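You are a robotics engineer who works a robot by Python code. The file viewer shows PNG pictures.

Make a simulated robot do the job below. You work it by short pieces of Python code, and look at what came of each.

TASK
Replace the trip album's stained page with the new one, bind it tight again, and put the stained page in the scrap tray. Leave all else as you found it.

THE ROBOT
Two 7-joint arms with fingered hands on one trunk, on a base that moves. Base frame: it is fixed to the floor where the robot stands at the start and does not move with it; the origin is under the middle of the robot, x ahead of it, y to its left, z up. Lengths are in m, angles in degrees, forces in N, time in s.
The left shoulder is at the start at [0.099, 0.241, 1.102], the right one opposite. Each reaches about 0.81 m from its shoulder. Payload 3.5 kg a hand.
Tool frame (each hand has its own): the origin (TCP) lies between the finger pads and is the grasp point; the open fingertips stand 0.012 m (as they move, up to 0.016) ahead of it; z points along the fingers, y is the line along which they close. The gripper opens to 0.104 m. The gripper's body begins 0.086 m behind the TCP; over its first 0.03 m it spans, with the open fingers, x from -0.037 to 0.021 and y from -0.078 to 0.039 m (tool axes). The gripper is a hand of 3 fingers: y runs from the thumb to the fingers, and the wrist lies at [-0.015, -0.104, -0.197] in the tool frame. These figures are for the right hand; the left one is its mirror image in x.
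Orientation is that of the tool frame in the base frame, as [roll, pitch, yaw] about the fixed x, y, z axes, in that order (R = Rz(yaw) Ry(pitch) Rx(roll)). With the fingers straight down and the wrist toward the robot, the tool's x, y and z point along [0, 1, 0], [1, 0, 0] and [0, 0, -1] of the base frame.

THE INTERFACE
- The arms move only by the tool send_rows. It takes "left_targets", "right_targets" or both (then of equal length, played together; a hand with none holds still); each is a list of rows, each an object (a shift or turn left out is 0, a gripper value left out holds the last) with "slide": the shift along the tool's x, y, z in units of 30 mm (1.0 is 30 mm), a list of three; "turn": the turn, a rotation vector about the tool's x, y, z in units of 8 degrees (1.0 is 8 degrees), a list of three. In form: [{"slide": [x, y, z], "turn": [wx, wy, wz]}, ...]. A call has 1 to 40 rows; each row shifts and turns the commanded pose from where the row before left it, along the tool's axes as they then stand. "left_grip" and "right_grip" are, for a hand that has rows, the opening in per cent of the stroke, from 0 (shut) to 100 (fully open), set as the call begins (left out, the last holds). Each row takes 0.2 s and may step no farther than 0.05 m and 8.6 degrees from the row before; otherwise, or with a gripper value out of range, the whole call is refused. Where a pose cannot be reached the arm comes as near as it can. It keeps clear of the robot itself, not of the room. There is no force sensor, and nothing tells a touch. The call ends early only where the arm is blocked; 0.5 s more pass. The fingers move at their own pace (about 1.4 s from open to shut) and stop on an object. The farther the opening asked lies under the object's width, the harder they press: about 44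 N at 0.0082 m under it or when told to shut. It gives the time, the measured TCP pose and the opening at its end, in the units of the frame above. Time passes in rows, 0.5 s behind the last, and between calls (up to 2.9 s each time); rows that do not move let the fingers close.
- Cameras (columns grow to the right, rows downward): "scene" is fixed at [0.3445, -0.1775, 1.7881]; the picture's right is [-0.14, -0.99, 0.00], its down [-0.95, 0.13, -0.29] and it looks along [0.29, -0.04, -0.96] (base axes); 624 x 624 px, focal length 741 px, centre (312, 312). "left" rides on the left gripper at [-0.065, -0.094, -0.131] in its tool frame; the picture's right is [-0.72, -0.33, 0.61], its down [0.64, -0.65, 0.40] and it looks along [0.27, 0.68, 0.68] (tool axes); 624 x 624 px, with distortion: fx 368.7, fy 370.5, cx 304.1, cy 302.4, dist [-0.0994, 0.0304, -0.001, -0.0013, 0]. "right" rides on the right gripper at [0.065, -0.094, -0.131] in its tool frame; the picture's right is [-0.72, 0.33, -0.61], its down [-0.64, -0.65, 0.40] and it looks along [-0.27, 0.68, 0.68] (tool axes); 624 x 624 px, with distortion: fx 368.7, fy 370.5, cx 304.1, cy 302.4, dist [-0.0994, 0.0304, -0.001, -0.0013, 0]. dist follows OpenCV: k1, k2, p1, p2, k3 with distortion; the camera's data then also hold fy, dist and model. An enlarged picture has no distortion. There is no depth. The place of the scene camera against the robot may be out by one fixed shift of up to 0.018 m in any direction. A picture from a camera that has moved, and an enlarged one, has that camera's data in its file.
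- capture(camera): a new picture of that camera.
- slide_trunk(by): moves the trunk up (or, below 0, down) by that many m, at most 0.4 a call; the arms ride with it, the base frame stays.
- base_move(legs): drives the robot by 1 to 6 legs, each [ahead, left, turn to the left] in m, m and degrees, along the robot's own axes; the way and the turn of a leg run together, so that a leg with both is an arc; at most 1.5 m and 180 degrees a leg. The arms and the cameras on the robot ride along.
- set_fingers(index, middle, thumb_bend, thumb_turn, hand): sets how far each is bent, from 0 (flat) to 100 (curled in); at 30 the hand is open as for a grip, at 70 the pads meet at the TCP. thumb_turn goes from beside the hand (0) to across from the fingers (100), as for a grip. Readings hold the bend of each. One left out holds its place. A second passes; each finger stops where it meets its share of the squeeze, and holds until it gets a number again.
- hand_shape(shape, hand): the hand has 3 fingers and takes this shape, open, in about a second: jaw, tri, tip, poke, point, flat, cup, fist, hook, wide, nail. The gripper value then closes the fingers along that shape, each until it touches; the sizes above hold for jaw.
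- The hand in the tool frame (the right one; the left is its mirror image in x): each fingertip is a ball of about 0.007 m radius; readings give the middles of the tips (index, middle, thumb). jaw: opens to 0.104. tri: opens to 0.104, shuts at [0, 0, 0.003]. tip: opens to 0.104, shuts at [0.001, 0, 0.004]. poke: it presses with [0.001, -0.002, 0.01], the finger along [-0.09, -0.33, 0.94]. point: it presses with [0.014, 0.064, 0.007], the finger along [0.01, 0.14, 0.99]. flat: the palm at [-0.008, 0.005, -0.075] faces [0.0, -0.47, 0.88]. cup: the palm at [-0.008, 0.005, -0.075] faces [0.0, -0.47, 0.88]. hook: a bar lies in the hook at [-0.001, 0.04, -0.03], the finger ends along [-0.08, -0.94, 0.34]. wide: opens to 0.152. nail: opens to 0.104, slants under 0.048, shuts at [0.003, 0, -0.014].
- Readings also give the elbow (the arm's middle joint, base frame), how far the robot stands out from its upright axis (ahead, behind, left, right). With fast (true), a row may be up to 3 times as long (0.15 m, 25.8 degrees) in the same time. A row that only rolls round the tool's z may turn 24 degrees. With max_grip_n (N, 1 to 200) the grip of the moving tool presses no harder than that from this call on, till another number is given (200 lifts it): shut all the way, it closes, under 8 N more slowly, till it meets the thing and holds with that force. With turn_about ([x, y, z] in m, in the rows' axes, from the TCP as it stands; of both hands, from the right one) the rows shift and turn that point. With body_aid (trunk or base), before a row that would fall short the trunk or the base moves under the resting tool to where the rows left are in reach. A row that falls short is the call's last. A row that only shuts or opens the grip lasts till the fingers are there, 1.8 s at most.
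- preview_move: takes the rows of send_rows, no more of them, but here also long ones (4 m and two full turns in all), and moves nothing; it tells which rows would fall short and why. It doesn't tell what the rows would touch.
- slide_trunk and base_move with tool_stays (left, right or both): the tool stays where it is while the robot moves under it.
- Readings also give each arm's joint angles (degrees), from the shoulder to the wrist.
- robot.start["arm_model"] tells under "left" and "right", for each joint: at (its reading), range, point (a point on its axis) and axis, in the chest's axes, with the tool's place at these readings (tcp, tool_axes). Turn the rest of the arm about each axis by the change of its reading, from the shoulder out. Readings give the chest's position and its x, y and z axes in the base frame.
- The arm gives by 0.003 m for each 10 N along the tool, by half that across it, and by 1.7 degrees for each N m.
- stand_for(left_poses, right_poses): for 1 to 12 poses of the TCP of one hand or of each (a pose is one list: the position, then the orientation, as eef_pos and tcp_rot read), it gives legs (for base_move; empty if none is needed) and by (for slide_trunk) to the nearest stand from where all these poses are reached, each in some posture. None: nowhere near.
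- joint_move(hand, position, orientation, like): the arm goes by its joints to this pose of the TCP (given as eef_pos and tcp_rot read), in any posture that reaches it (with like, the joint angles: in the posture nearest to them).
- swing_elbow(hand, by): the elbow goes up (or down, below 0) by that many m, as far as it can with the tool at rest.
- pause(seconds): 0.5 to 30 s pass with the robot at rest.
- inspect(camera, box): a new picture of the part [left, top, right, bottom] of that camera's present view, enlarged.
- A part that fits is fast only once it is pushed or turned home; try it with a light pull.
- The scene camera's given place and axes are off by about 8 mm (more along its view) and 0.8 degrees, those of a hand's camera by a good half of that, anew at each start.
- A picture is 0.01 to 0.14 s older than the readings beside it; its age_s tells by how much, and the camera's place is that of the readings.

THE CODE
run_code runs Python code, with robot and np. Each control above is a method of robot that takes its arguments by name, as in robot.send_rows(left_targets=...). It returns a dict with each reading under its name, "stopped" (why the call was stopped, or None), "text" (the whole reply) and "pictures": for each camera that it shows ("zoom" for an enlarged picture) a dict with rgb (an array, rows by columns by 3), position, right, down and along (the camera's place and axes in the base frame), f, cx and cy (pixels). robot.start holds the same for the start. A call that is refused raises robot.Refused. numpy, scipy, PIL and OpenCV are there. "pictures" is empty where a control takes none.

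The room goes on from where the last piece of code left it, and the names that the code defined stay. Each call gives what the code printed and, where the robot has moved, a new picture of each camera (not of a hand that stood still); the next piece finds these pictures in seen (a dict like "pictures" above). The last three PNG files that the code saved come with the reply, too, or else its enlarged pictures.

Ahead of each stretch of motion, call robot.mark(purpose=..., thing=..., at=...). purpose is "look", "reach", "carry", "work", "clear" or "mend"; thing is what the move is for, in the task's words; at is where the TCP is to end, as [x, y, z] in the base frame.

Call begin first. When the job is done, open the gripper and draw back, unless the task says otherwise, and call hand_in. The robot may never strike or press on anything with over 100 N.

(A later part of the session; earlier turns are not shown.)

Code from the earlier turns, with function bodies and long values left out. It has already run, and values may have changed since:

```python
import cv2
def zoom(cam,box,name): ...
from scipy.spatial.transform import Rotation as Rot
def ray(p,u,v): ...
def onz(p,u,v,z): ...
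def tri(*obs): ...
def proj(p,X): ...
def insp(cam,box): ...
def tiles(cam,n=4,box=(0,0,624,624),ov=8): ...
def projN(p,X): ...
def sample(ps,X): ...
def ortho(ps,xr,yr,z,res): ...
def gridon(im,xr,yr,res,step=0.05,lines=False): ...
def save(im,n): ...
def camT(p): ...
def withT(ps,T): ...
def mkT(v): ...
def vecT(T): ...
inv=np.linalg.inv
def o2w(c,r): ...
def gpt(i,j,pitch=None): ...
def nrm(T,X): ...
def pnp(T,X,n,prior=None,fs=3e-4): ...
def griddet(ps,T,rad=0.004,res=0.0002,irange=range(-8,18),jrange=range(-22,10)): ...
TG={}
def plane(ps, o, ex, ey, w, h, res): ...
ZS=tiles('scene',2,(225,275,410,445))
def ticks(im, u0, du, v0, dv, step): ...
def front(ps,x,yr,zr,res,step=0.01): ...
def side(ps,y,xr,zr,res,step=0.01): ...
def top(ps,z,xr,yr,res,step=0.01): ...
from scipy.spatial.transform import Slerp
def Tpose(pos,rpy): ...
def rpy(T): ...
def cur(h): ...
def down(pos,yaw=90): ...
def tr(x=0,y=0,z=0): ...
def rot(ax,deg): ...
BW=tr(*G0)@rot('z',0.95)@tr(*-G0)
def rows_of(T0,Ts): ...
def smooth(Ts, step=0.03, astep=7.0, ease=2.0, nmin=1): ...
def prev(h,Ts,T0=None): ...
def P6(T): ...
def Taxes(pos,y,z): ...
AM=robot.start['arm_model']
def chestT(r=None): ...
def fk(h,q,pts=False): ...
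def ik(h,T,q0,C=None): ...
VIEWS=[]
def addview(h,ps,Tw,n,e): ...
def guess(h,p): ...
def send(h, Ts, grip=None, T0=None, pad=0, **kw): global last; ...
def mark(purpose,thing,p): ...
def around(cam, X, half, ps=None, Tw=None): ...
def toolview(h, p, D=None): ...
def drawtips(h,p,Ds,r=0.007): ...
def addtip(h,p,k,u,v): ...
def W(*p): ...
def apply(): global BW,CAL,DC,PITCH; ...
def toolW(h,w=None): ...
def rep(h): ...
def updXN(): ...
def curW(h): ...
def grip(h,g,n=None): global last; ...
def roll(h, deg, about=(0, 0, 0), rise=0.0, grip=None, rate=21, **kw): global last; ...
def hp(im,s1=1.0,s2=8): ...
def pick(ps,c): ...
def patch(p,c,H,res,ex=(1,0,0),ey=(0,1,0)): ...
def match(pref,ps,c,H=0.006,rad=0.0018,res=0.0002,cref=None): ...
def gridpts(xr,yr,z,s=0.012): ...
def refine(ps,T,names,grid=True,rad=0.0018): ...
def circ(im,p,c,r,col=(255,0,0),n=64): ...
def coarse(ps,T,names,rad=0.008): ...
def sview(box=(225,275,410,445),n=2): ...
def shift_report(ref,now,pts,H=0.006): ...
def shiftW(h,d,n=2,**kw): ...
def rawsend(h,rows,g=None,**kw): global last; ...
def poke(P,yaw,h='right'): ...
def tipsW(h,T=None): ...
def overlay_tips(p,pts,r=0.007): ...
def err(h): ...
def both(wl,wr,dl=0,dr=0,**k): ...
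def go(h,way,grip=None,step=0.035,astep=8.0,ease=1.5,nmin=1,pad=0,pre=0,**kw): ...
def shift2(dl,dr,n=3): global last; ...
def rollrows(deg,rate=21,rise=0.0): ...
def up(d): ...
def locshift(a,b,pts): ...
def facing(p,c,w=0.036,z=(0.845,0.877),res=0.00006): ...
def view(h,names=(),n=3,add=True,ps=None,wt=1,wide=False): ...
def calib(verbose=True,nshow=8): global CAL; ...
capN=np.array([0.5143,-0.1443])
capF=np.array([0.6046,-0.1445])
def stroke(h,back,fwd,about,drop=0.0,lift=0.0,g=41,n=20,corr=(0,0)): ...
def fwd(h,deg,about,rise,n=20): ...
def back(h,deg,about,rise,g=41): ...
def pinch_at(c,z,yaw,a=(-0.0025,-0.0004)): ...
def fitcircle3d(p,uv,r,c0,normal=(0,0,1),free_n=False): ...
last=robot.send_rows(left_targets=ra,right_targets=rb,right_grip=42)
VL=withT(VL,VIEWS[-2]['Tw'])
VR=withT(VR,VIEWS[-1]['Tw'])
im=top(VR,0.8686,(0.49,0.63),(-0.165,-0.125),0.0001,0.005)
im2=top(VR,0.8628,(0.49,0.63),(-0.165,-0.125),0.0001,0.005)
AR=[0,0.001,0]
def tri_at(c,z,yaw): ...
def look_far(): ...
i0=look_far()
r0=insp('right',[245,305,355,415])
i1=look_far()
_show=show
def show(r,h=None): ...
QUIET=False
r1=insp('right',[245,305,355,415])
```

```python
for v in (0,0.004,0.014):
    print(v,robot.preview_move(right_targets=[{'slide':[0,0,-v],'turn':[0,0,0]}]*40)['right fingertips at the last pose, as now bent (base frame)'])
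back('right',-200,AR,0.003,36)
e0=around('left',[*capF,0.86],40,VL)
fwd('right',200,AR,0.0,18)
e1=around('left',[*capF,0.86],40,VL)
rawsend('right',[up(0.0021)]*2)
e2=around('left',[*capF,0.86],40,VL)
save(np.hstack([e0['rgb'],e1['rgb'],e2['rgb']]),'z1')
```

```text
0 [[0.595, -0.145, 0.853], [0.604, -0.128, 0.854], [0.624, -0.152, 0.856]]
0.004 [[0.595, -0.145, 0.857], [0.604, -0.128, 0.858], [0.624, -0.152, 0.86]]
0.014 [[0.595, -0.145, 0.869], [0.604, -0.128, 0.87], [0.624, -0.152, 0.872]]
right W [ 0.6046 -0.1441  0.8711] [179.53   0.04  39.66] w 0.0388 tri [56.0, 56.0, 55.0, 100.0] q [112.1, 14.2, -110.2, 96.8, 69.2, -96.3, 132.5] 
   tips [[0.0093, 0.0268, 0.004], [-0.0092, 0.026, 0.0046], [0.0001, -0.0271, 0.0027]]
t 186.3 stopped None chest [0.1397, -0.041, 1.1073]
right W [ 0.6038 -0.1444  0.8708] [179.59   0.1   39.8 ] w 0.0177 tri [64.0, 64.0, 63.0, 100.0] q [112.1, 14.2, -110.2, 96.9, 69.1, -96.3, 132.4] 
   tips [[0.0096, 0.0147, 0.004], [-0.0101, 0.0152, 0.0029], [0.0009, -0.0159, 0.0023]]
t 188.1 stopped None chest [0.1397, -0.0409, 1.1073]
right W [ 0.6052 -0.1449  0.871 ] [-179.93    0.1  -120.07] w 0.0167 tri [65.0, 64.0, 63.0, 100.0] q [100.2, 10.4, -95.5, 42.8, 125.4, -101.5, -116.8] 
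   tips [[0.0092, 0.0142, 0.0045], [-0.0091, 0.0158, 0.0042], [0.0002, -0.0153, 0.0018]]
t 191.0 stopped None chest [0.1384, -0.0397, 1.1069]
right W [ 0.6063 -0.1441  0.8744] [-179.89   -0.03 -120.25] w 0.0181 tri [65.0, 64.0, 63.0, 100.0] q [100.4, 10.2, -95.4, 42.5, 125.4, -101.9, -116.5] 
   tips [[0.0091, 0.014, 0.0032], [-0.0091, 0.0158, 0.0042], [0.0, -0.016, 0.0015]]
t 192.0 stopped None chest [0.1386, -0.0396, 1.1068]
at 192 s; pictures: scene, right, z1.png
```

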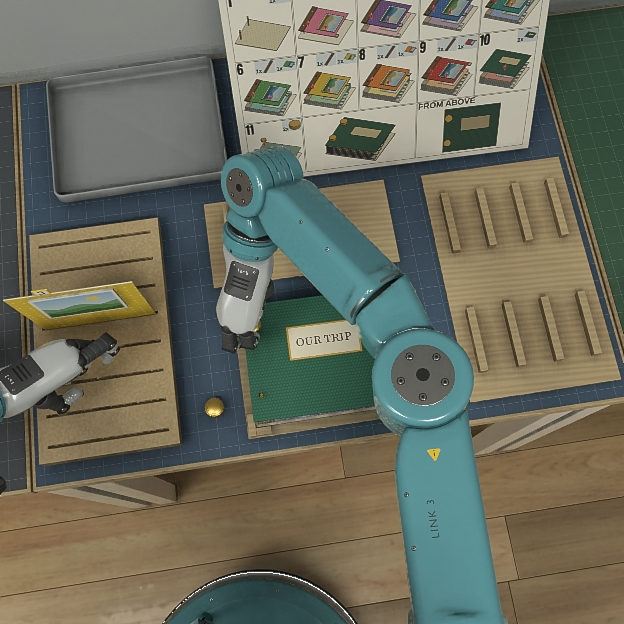

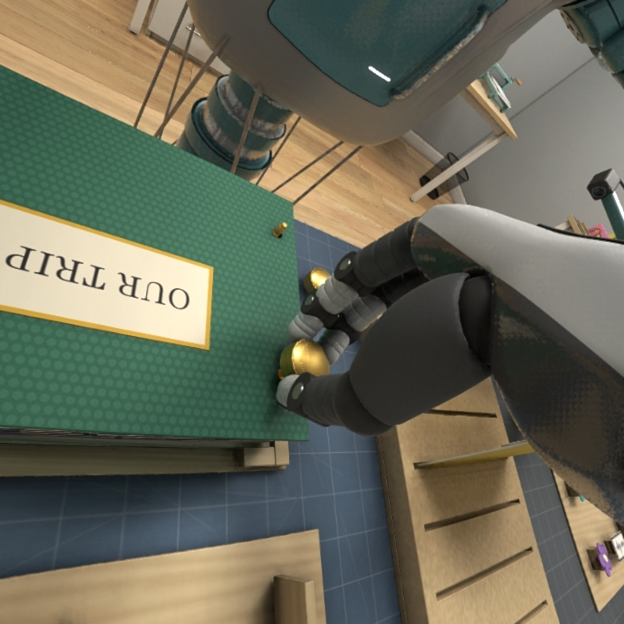

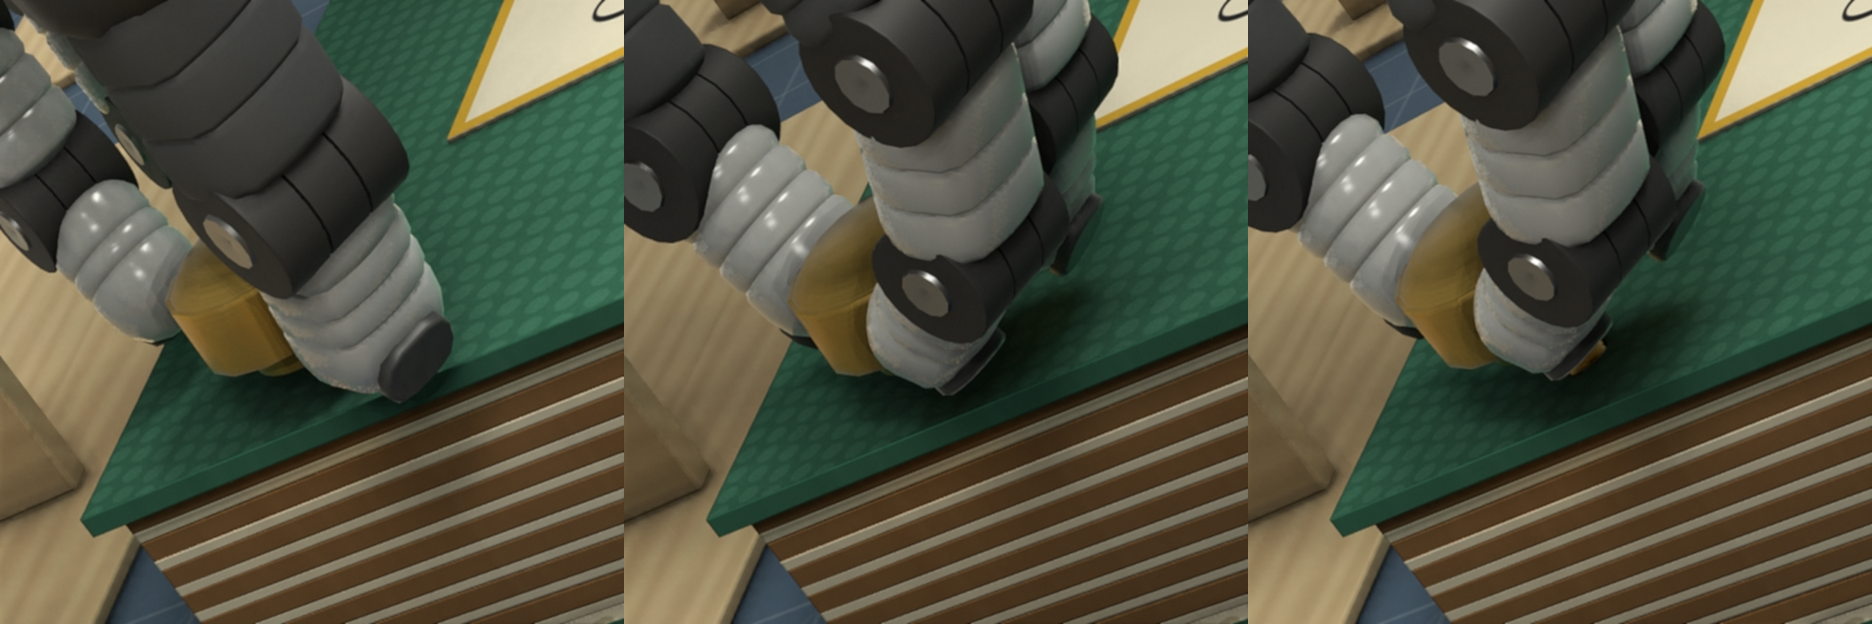

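```python
T0=curW('right');RESTF=np.array([0.595,-0.082])
tgt=tri_at(RESTF,0.8258,90)
mark('carry','far cap to the mat',tgt)
way=[tri_at(capF,0.889,236),tri_at([0.602,-0.12],0.897,170),tri_at(RESTF,0.878,112),tri_at(RESTF,0.848,92),tgt]
go('right',way,step=0.016,astep=8.4,ease=1.2)
VR=view('right')
p=around('left',[*RESTF,0.82],40,VL);q=around('right',[*RESTF,0.82],60,VR)
save(np.hstack([p['rgb'],q['rgb']]),'z1');save(facing(p,RESTF,z=(0.80,0.835)),'z2')
```

```text
21 rows
right W [ 0.5943 -0.0828  0.8275] [-179.98   -0.04   90.3 ] w 0.0177 tri [66.0, 64.0, 63.0, 100.0] q [112.4, 17.1, -119.0, 106.7, 50.9, -65.7, 104.2] 
   tips [[0.0091, 0.014, 0.0032], [-0.009, 0.0151, 0.003], [0.0, -0.0168, 0.0031]]
t 196.7 stopped None chest [0.1385, -0.0392, 1.1099]
right pts 0 27 med 0.39 max 3.19 mrad vs guess: deg [ 0.02 -0.14  0.03] mm [-0.7 -0.   0.4]
tool by camera [ 0.5935 -0.0825  0.8277] [-179.91   -0.16   90.36]
at 197 s; pictures: scene, right, z1.png, z2.png
```

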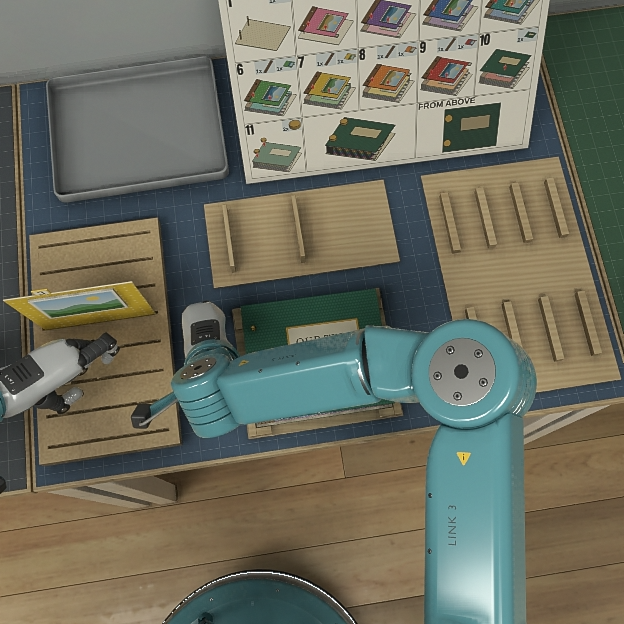

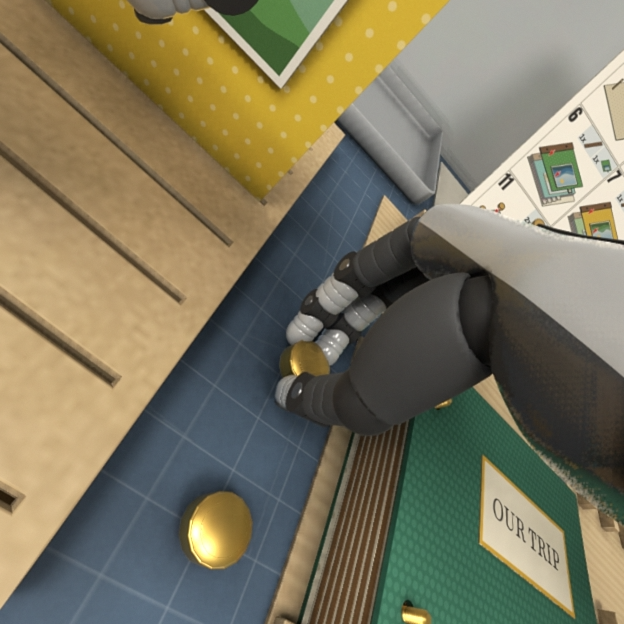

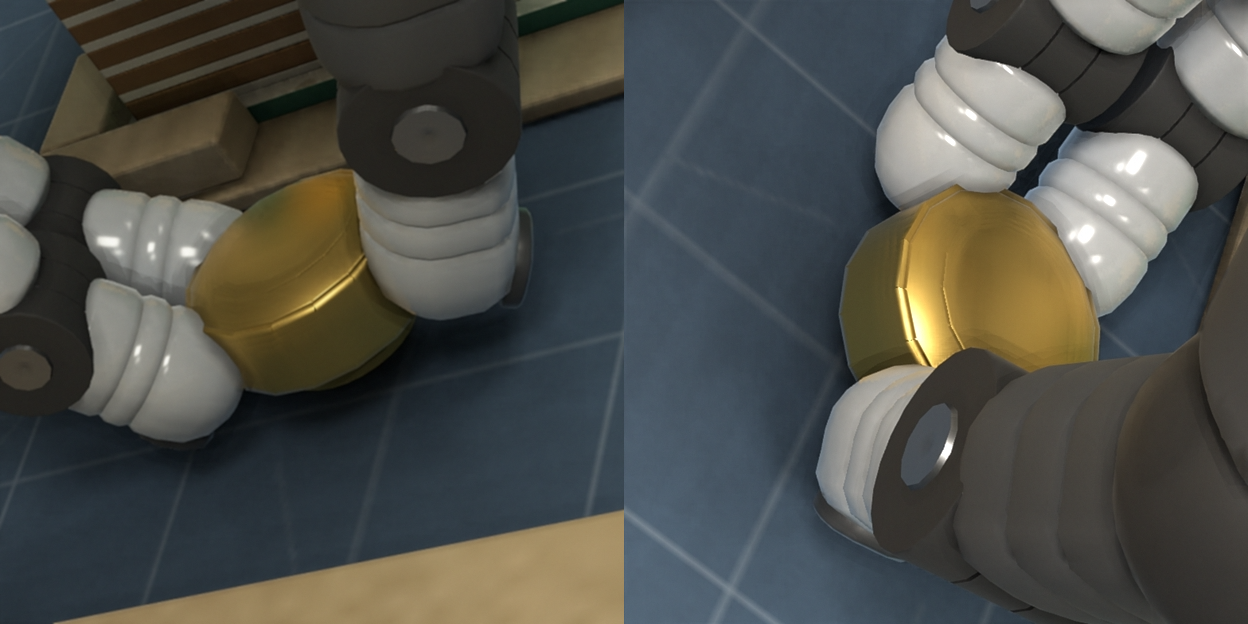

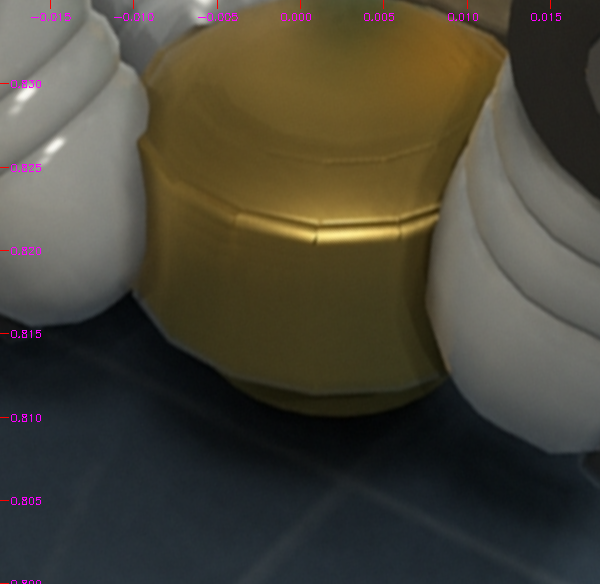

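```python
rawsend('right',[up(-0.002)]*2)
mark('reach','cover',[0.559,-0.22,0.845])
T0=curW('right')
go('right',[tr(0,0,0.035)@T0,down([0.575,-0.13,0.893],90),down([0.559,-0.218,0.885],90)],grip=50,pre=2,step=0.025)
last=robot.hand_shape(shape='wide',hand='right');show(last,'right')
VR=view('right')
tr_=tipsW('right');print(tr_)
pf=around('left',tr_[0],36,VL);pt=around('left',tr_[2],36,VL);rf=around('right',tr_[0],50,VR);rt=around('right',tr_[2],70,VR)
save(np.vstack([np.hstack([overlay_tips(pf,tr_),overlay_tips(pt,tr_)]),np.hstack([overlay_tips(rf,tr_),overlay_tips(rt,tr_)])]),'z1')
save(insp('left',[280,0,600,320])['rgb'],'z2')
```

```text
right W [ 0.5935 -0.0823  0.822 ] [-179.98   -0.1    90.44] w 0.0178 tri [66.0, 64.0, 63.0, 100.0] q [111.8, 17.0, -119.2, 106.5, 50.2, -65.6, 104.5] 
   tips [[0.0091, 0.014, 0.0032], [-0.009, 0.0151, 0.003], [0.0, -0.0168, 0.0031]]
t 197.5 stopped None chest [0.1383, -0.0392, 1.11]
12 rows
right W [ 0.5571 -0.2184  0.8857] [-179.97   -0.08   89.99] w 0.0518 tri [50.0, 50.0, 50.0, 100.0] q [125.9, 45.8, -123.2, 128.0, 52.7, -64.0, 93.3] 
   tips [[0.0094, 0.0324, 0.0042], [-0.0086, 0.0334, 0.0046], [-0.0001, -0.0342, 0.0029]]
t 201.6 stopped None chest [0.1396, -0.0404, 1.105]
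right W [ 0.5571 -0.2182  0.8858] [-179.94   -0.05   89.92] w 0.1492 wide [15.0, 17.0, 0.0, 100.0] q [126.0, 45.7, -123.1, 128.0, 52.8, -64.1, 93.4] 
   tips [[0.0066, 0.0804, -0.0143], [-0.0109, 0.0807, -0.0114], [-0.0019, -0.0833, -0.0133]]
t 202.5 stopped None chest [0.1396, -0.0403, 1.105]
right pts 0 48 med 0.44 max 1.71 mrad vs guess: deg [ 0.    0.02 -0.  ] mm [ 1.4  0.6 -0.8]
tool by camera [ 0.5586 -0.2177  0.885 ] [-179.96   -0.04   89.92]
[[ 0.639  -0.2112  0.8993]
 [ 0.6393 -0.2287  0.8964]
 [ 0.4753 -0.2195  0.8984]]
at 202 s; pictures: scene, right, z1.png, z2.png
```

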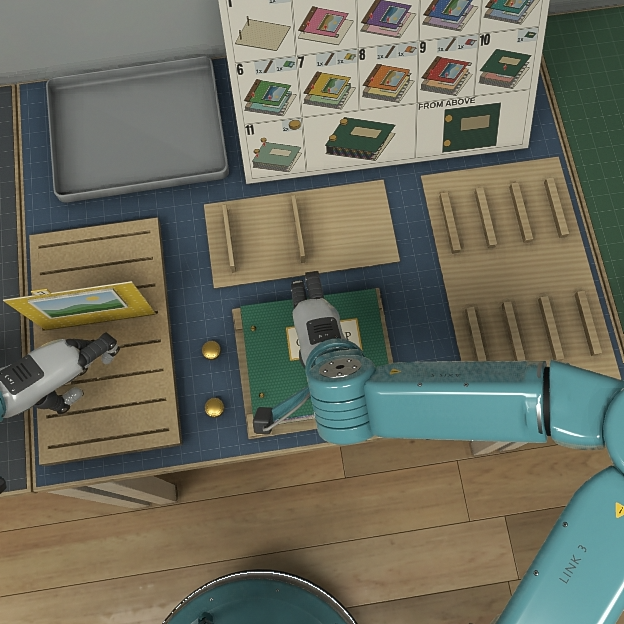

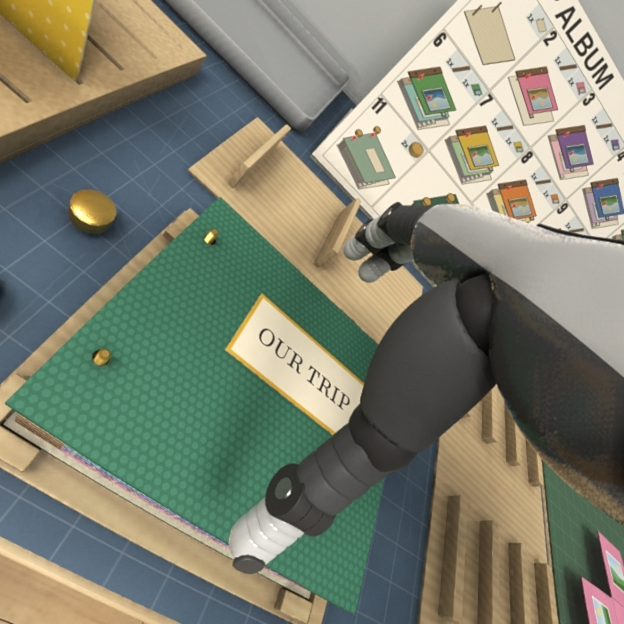

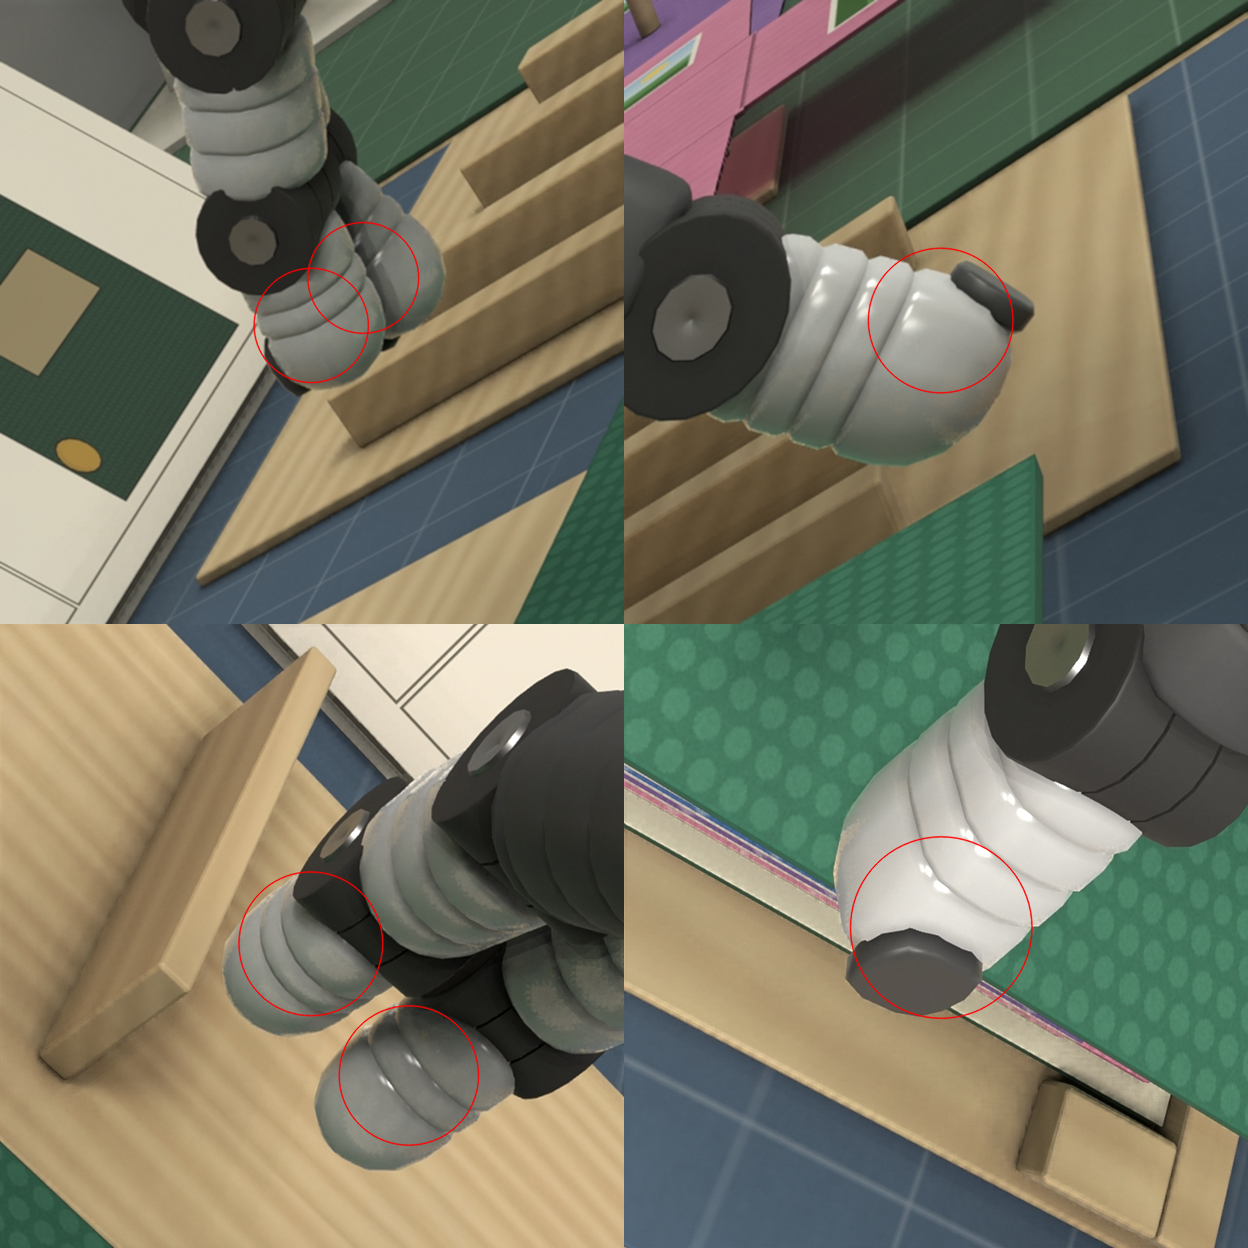

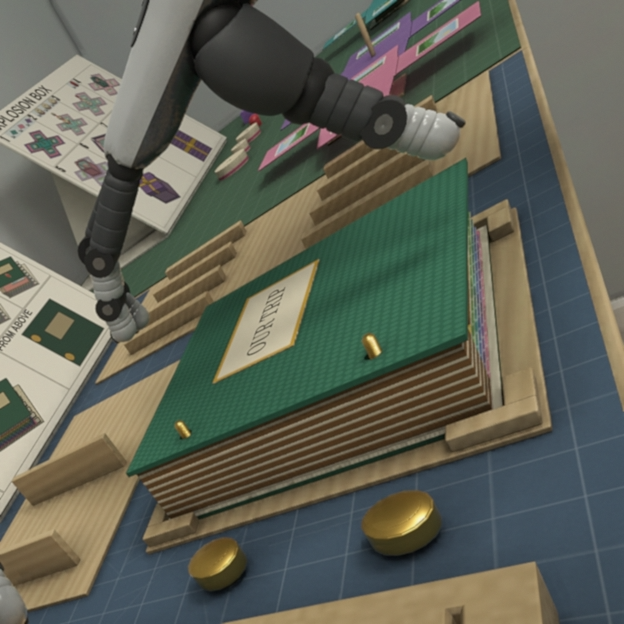

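```python
ZL=withT(tiles('left',2,(300,0,540,200)),camT(VL[0]))
save(side(ZL,-0.2175,(0.45,0.67),(0.84,0.99),0.00018),'z1')
```

```text
at 202 s; pictures: z1.png
```

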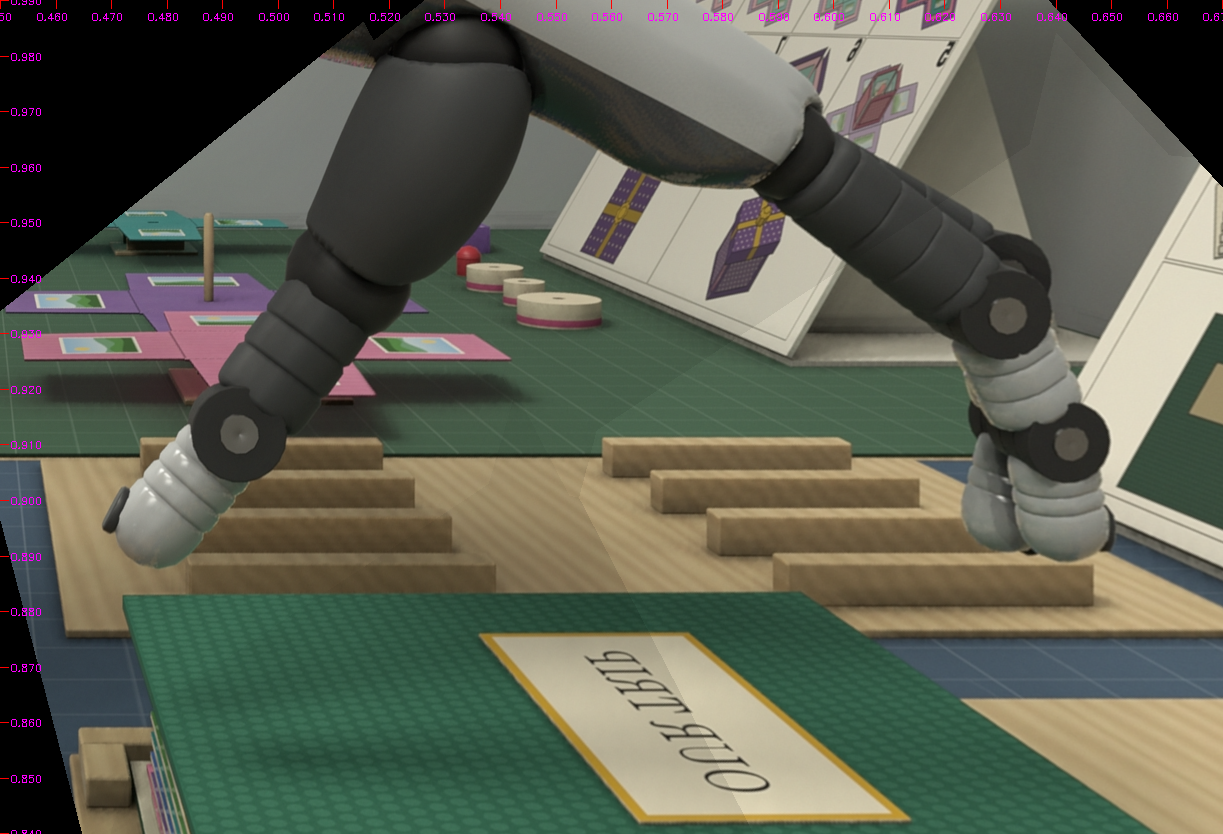

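```python
def sidep(P,tilt=19,beta=0):
    # thumb on top; fingers point to the left (+y), turned forward by beta, nose down by tilt
    t=np.radians(tilt);T=Taxes([0,0,0],[0,-np.sin(t),-np.cos(t)],[0,np.cos(t),-np.sin(t)])
    T=rot('z',-beta)@T;T[:3,3]=P;return T
def ikbest(h,T,C=None,n=12,seed=0):
    rs=np.random.RandomState(seed);lo,hi=np.array(AM[h]['range']).T;out=[]
    for i in range(n):
        q,e,ea,m=ik(h,BW@T,np.array(last[h+'_joint angles']) if i==0 else rs.uniform(lo,hi),C)
        if e<0.5 and ea<0.2 and not any(np.abs(q-o[0]).max()<25 for o in out): out.append((q,m))
    return out
for name,P in (('cover',[0.53,-0.303,0.853]),('tab1',[0.625,-0.299,0.848]),('rest',[0.735,-0.275,0.84])):
    for b in (0,20,40):
        print(name,b,[(q.round(0).tolist(),round(m)) for q,m in ikbest('right',sidep(P,19,b),n=5)])
save(np.hstack([side(p,-0.074,(0.565,0.635),(0.81,0.87),0.0001),side(p,-0.0825,(0.565,0.635),(0.81,0.87),0.0001)]),'z1')
```

```text
cover 0 [([88.0, 72.0, -90.0, 100.0, 117.0, -64.0, 106.0], 44), ([54.0, 67.0, -46.0, 100.0, -76.0, 77.0, -69.0], 38), ([81.0, 72.0, -81.0, 100.0, -66.0, 66.0, -73.0], 44)]
cover 20 [([91.0, 80.0, -95.0, 113.0, 107.0, -49.0, 132.0], 31), ([39.0, 74.0, -35.0, 113.0, -83.0, 63.0, -45.0], 31), ([78.0, 80.0, -81.0, 113.0, -75.0, 52.0, -47.0], 31), ([-36.0, 113.0, 19.0, 113.0, 129.0, -32.0, 117.0], 30)]
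cover 40 [([88.0, 84.0, -95.0, 126.0, 83.0, -42.0, 170.0], 2), ([27.0, 78.0, -28.0, 126.0, -100.0, 53.0, -13.0], 18), ([77.0, 84.0, -83.0, 126.0, -98.0, 43.0, -10.0], 18), ([-26.0, 129.0, -2.0, 126.0, 124.0, -3.0, 146.0], 18)]
tab1 0 [([85.0, 54.0, -81.0, 72.0, 116.0, -74.0, 100.0], 41), ([73.0, 52.0, -60.0, 72.0, -76.0, 82.0, -77.0], 33)]
tab1 20 [([87.0, 63.0, -88.0, 90.0, 111.0, -56.0, 125.0], 47), ([61.0, 58.0, -50.0, 90.0, -84.0, 70.0, -51.0], 45), ([84.0, 63.0, -83.0, 90.0, -71.0, 57.0, -54.0], 54), ([83.0, -22.0, 81.0, 90.0, 133.0, 115.0, -132.0], 0)]
tab1 40 [([89.0, 68.0, -92.0, 105.0, 92.0, -44.0, 162.0], 10), ([53.0, 62.0, -46.0, 105.0, -100.0, 61.0, -20.0], 39), ([85.0, 68.0, -87.0, 105.0, -90.0, 46.0, -18.0], 39)]
rest 0 []
rest 20 [([84.0, 38.0, -74.0, 52.0, 106.0, -68.0, 114.0], 47), ([79.0, 36.0, -61.0, 52.0, -83.0, 73.0, -65.0], 42), ([80.0, -8.0, 63.0, 52.0, 155.0, 102.0, -103.0], 9)]
rest 40 [([88.0, 47.0, -86.0, 74.0, 99.0, -50.0, 149.0], 23), ([72.0, 43.0, -59.0, 74.0, -97.0, 62.0, -31.0], 53), ([89.0, 47.0, -89.0, 74.0, -79.0, 49.0, -31.0], 58), ([69.0, -17.0, 52.0, 74.0, 164.0, 102.0, -85.0], 0)]
at 202 s; pictures: z1.png
```

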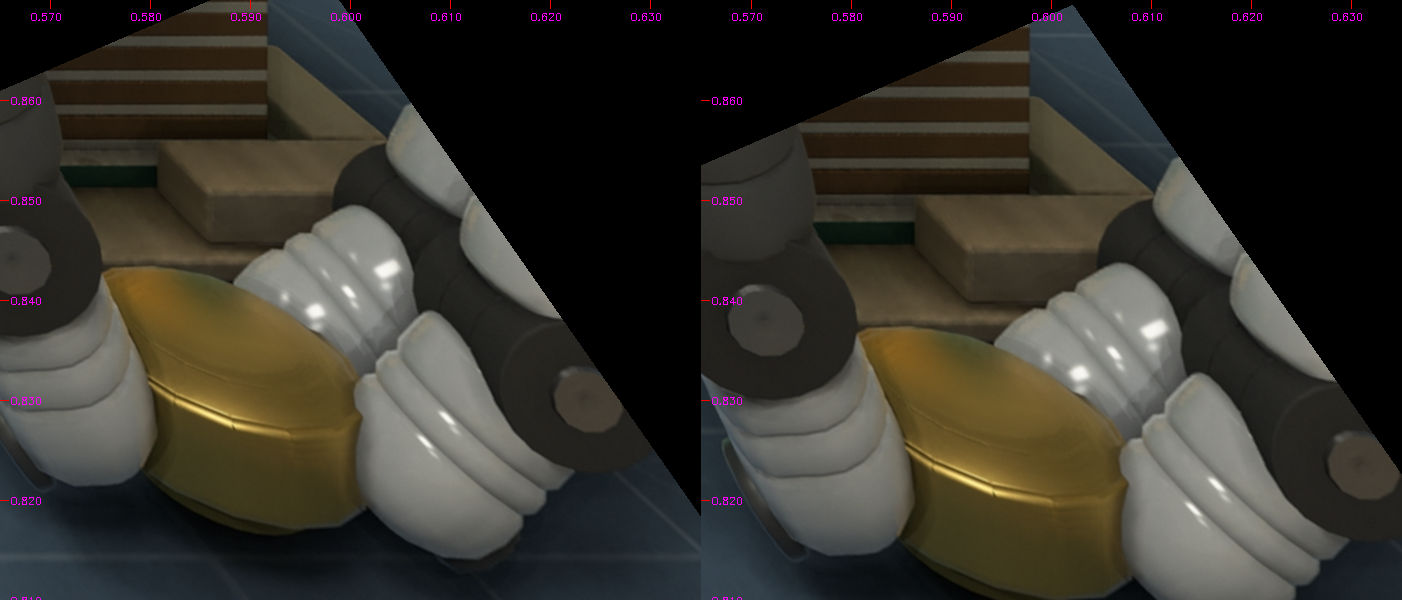

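```python
mark('reach','cover (by its overhang)',[0.522,-0.301,0.853])
last=robot.hand_shape(shape='jaw',hand='right')
grip('right',14)
VR=view('right');T=toolW('right');print(T[:3,3])
ZL=withT(tiles('left',2,(330,20,490,180)),camT(VL[0]))
def toolprofile(ps,T,x,yr=(-0.06,0.06),zr=(-0.10,0.02),res=0.00015):
    o=(T@[x,yr[0],zr[0],1])[:3]
    return ticks(plane(ps,o,T[:3,1],T[:3,2],yr[1]-yr[0],zr[1]-zr[0],res),yr[0],res,zr[0],res,0.01)
save(np.hstack([toolprofile(ZL,T,0.006),toolprofile(ZL,T,0.0)]),'z1')
```

```text
right W [ 0.5571 -0.2183  0.8857] [-179.93   -0.05   89.92] w 0.0129 jaw [64.0, 64.0, 65.0, 100.0] q [125.9, 45.7, -123.1, 128.0, 52.8, -64.1, 93.4] 
   tips [[0.0056, 0.0138, 0.0038], [-0.0114, 0.0147, 0.0034], [-0.0004, -0.0145, 0.003]]
t 205.6 stopped None chest [0.1396, -0.0403, 1.105]
right pts 0 52 med 0.38 max 1.63 mrad vs guess: deg [0.01 0.02 0.  ] mm [ 1.4  0.6 -0.8]
tool by camera [ 0.5586 -0.2177  0.885 ] [-179.96   -0.04   89.92]
[ 0.5586 -0.2177  0.885 ]
at 206 s; pictures: scene, right, z1.png
```

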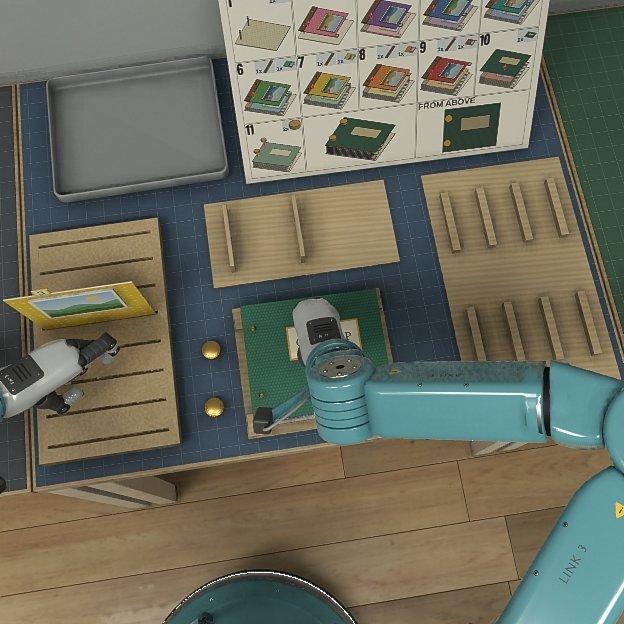

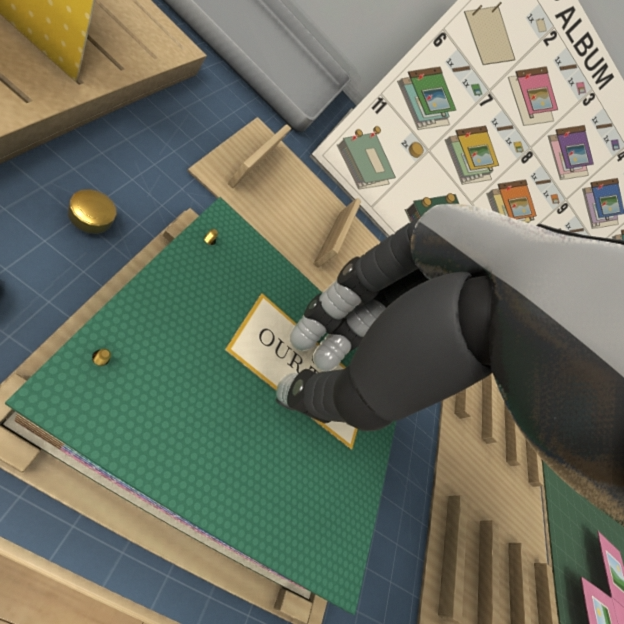

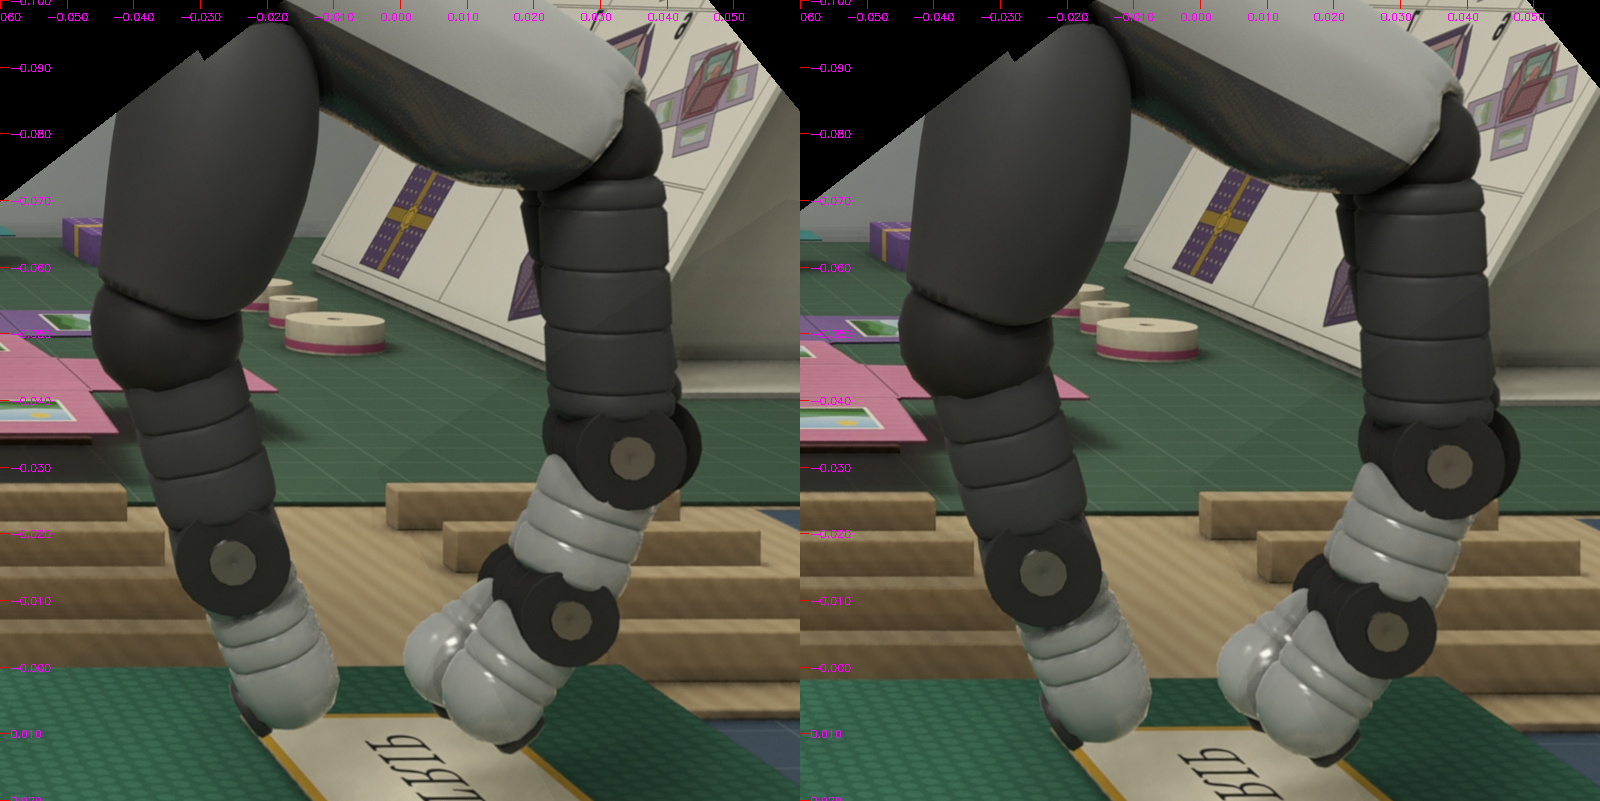

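```python
def track(h,Ts,every=3):
    q=np.array(last[h+'_joint angles']);worst=99
    for i,T in enumerate(Ts):
        q,e,ea,m=ik(h,BW@T,q);worst=min(worst,m)
        if i%every==0 or i==len(Ts)-1: print(i,T[:3,3].round(3),q.round(0),round(e,1),round(m))
    return worst
def plan(h,way,**k):
    T0=err(h);Ts=smooth([T0]+list(way),k.get('step',0.035),k.get('astep',8.0),k.get('ease',1.5));print(len(Ts),robot.preview_move(**{h+'_targets':rows_of(T0,Ts)})['text'].split('\n')[0]);return Ts
def mid(A,B,f,pos):
    T=np.eye(4);T[:3,:3]=Slerp([0,1],Rot.from_matrix([A[:3,:3],B[:3,:3]]))(f).as_matrix();T[:3,3]=pos;return T
GC=sidep([0.522,-0.3045,0.855],22,10)
pre=tr(-0.005,-0.029,0.001)@GC
T0=err('right')
way=[mid(T0,GC,0.35,[0.545,-0.285,0.912]),mid(T0,GC,0.8,[0.52,-0.345,0.888]),pre]
Ts=plan('right',way);track('right',Ts)
```

```text
17 every row is in reach
0 [ 0.558 -0.223  0.888] [ 107.   52. -100.  127.   53.  -76.   84.] 0.0 17
3 [ 0.551 -0.26   0.907] [100.  60. -86. 123.  66. -79.  86.] 0.0 21
6 [ 0.542 -0.294  0.912] [ 98.  67. -82. 118.  79. -79.  92.] 0.0 26
9 [ 0.53  -0.327  0.903] [ 91.  74. -77. 113.  90. -77.  98.] 0.0 31
12 [ 0.52  -0.345  0.889] [ 81.  79. -71. 109. 100. -73. 106.] 0.0 35
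15 [ 0.517 -0.336  0.861] [ 68.  80. -65. 107. 107. -66. 116.] 0.0 37
16 [ 0.517 -0.334  0.856] [ 65.  79. -63. 107. 108. -65. 118.] 0.0 37
at 206 s; pictures: scene
```

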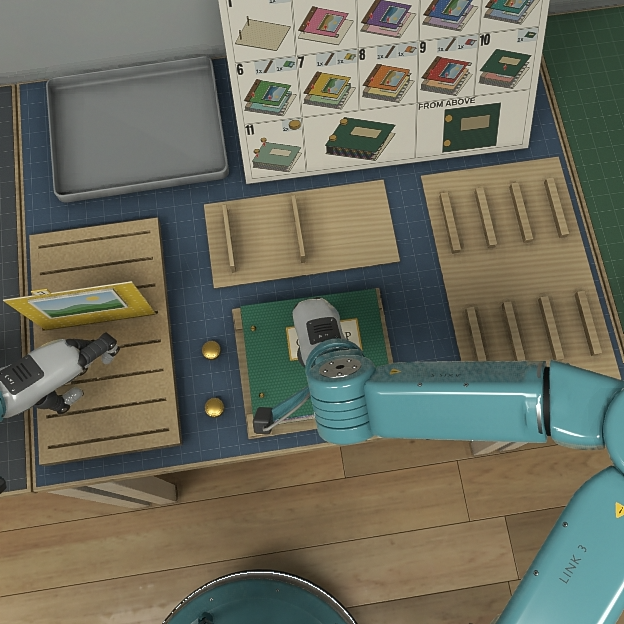

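```python
go('right',way)
VR=view('right');T=toolW('right')
print('target',pre[:3,3],np.degrees(vecT(inv(pre)@T)[:3]))
print(tipsW('right'))
p=around('right',[0.522,-0.315,0.845],90,VR);q=around('left',[0.52,-0.32,0.855],30,VL)
save(np.hstack([p['rgb'],q['rgb']]),'z1')
save(top(VR,0.8543,(0.47,0.65),(-0.345,-0.285),0.00015,0.005),'z2')
```

```text
17 rows
right W [ 0.5148 -0.3356  0.8557] [-111.92   -0.03  -10.27] w 0.013 jaw [65.0, 64.0, 66.0, 100.0] q [113.8, 79.2, -119.9, 107.1, 116.4, -55.2, 113.6] 
   tips [[0.0056, 0.0138, 0.0038], [-0.0114, 0.0147, 0.0034], [-0.0004, -0.0145, 0.003]]
t 209.4 stopped None chest [0.1379, -0.0403, 1.1087]
right pts 0 32 med 0.92 max 2.38 mrad vs guess: deg [0.01 0.18 0.03] mm [2.5 0.4 0.2]
tool by camera [ 0.5168 -0.3355  0.8558] [-112.05    0.08  -10.21]
target [ 0.517  -0.3335  0.856 ] [-0.0527  0.1667  0.1579]
[[ 0.522  -0.3382  0.8416]
 [ 0.5052 -0.3359  0.8409]
 [ 0.5179 -0.3274  0.8681]]
at 209 s; pictures: scene, right, z1.png, z2.png
```

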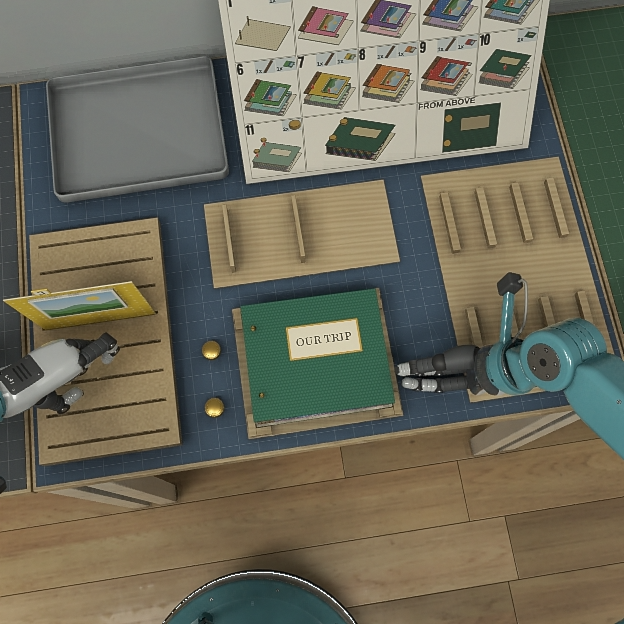

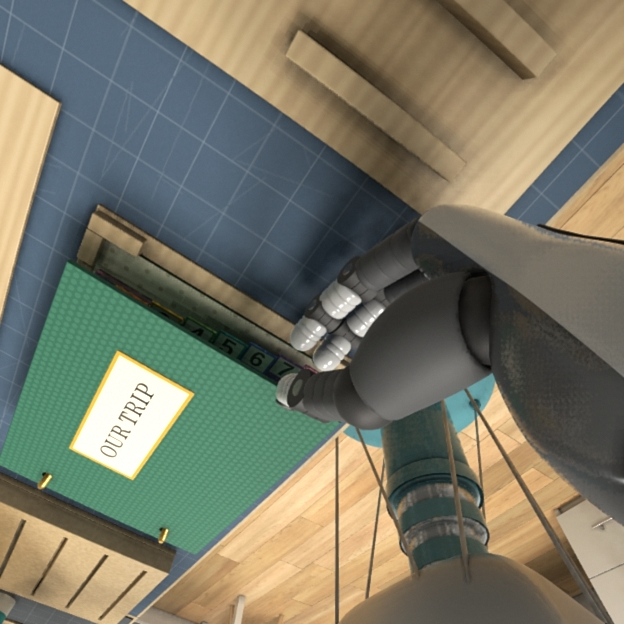

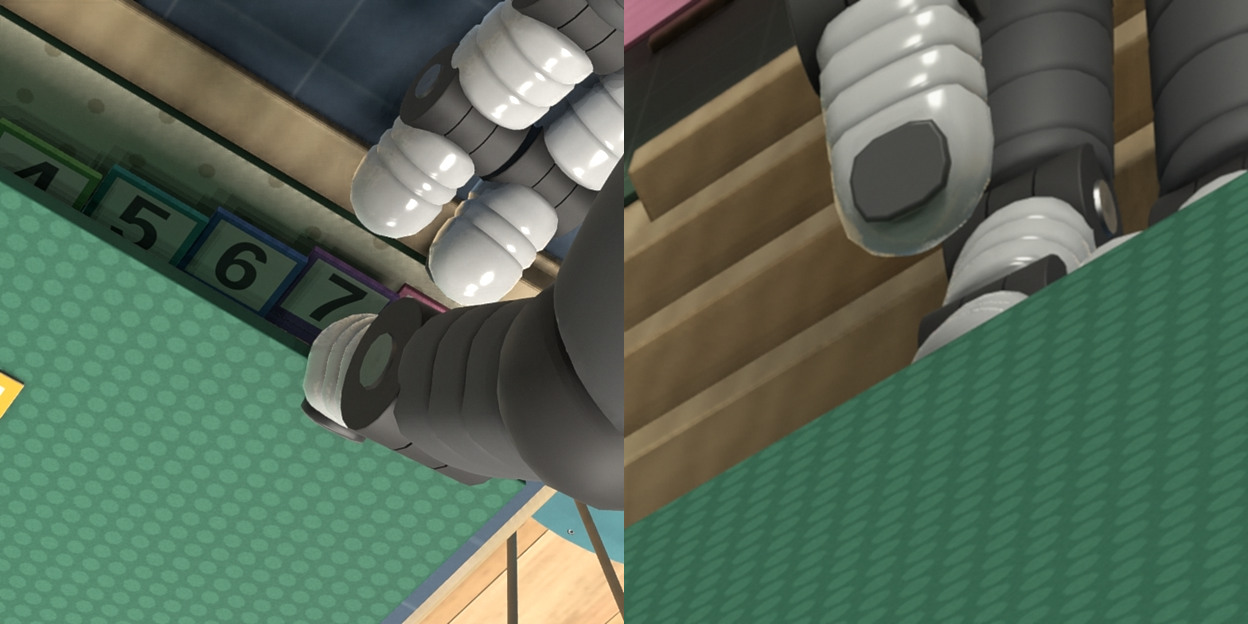

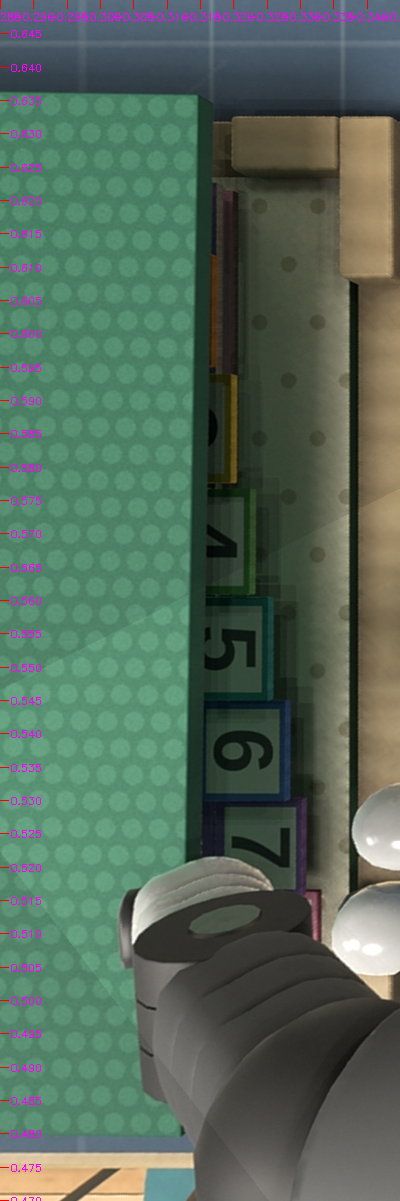

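```python
MZ=0.0035
def sideM(M,tilt,beta): return sidep(M,tilt,beta)@tr(0,0,-MZ)
go('right',[GC],step=0.012,ease=1.5)
grip('right',0,10)
VR=view('right');T=toolW('right');M0=(T@[0,0,MZ,1])[:3];print('M',M0)
def spine(z=(0.835,0.885),y=-0.1335): 
    ps=withT(tiles('left',2,(345,140,545,260)),camT(VL[0]));return side(ps,y,(0.47,0.65),z,0.00012),ps
s0,_=spine()
p=around('right',M0,70,VR);save(p['rgb'],'z2');save(s0,'z1')
```

```text
5 rows
right W [ 0.5225 -0.3039  0.8564] [-112.05   -0.12  -10.28] w 0.013 jaw [65.0, 64.0, 66.0, 100.0] q [112.9, 75.7, -119.2, 109.6, 114.1, -52.1, 119.6] 
   tips [[0.0056, 0.0138, 0.0038], [-0.0114, 0.0147, 0.0034], [-0.0004, -0.0145, 0.003]]
t 210.7 stopped None chest [0.1379, -0.0403, 1.1087]
right W [ 0.5224 -0.3039  0.8565] [-112.01   -0.15  -10.27] w 0.0005 jaw [70.0, 70.0, 71.0, 100.0] q [112.9, 75.7, -119.2, 109.6, 114.1, -52.1, 119.5] 
   tips [[0.006, 0.0065, 0.0034], [-0.0119, 0.007, 0.0044], [0.0002, -0.007, 0.003]]
t 211.9 stopped None chest [0.1379, -0.0403, 1.1087]
right pts 0 35 med 0.89 max 1.79 mrad vs guess: deg [-0.19  0.14 -0.04] mm [ 0.3 -0.7 -1. ]
tool by camera [ 0.522  -0.3045  0.8559] [-111.95    0.06  -10.15]
M [ 0.5226 -0.3013  0.8546]
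at 212 s; pictures: scene, right, z2.png, z1.png
```

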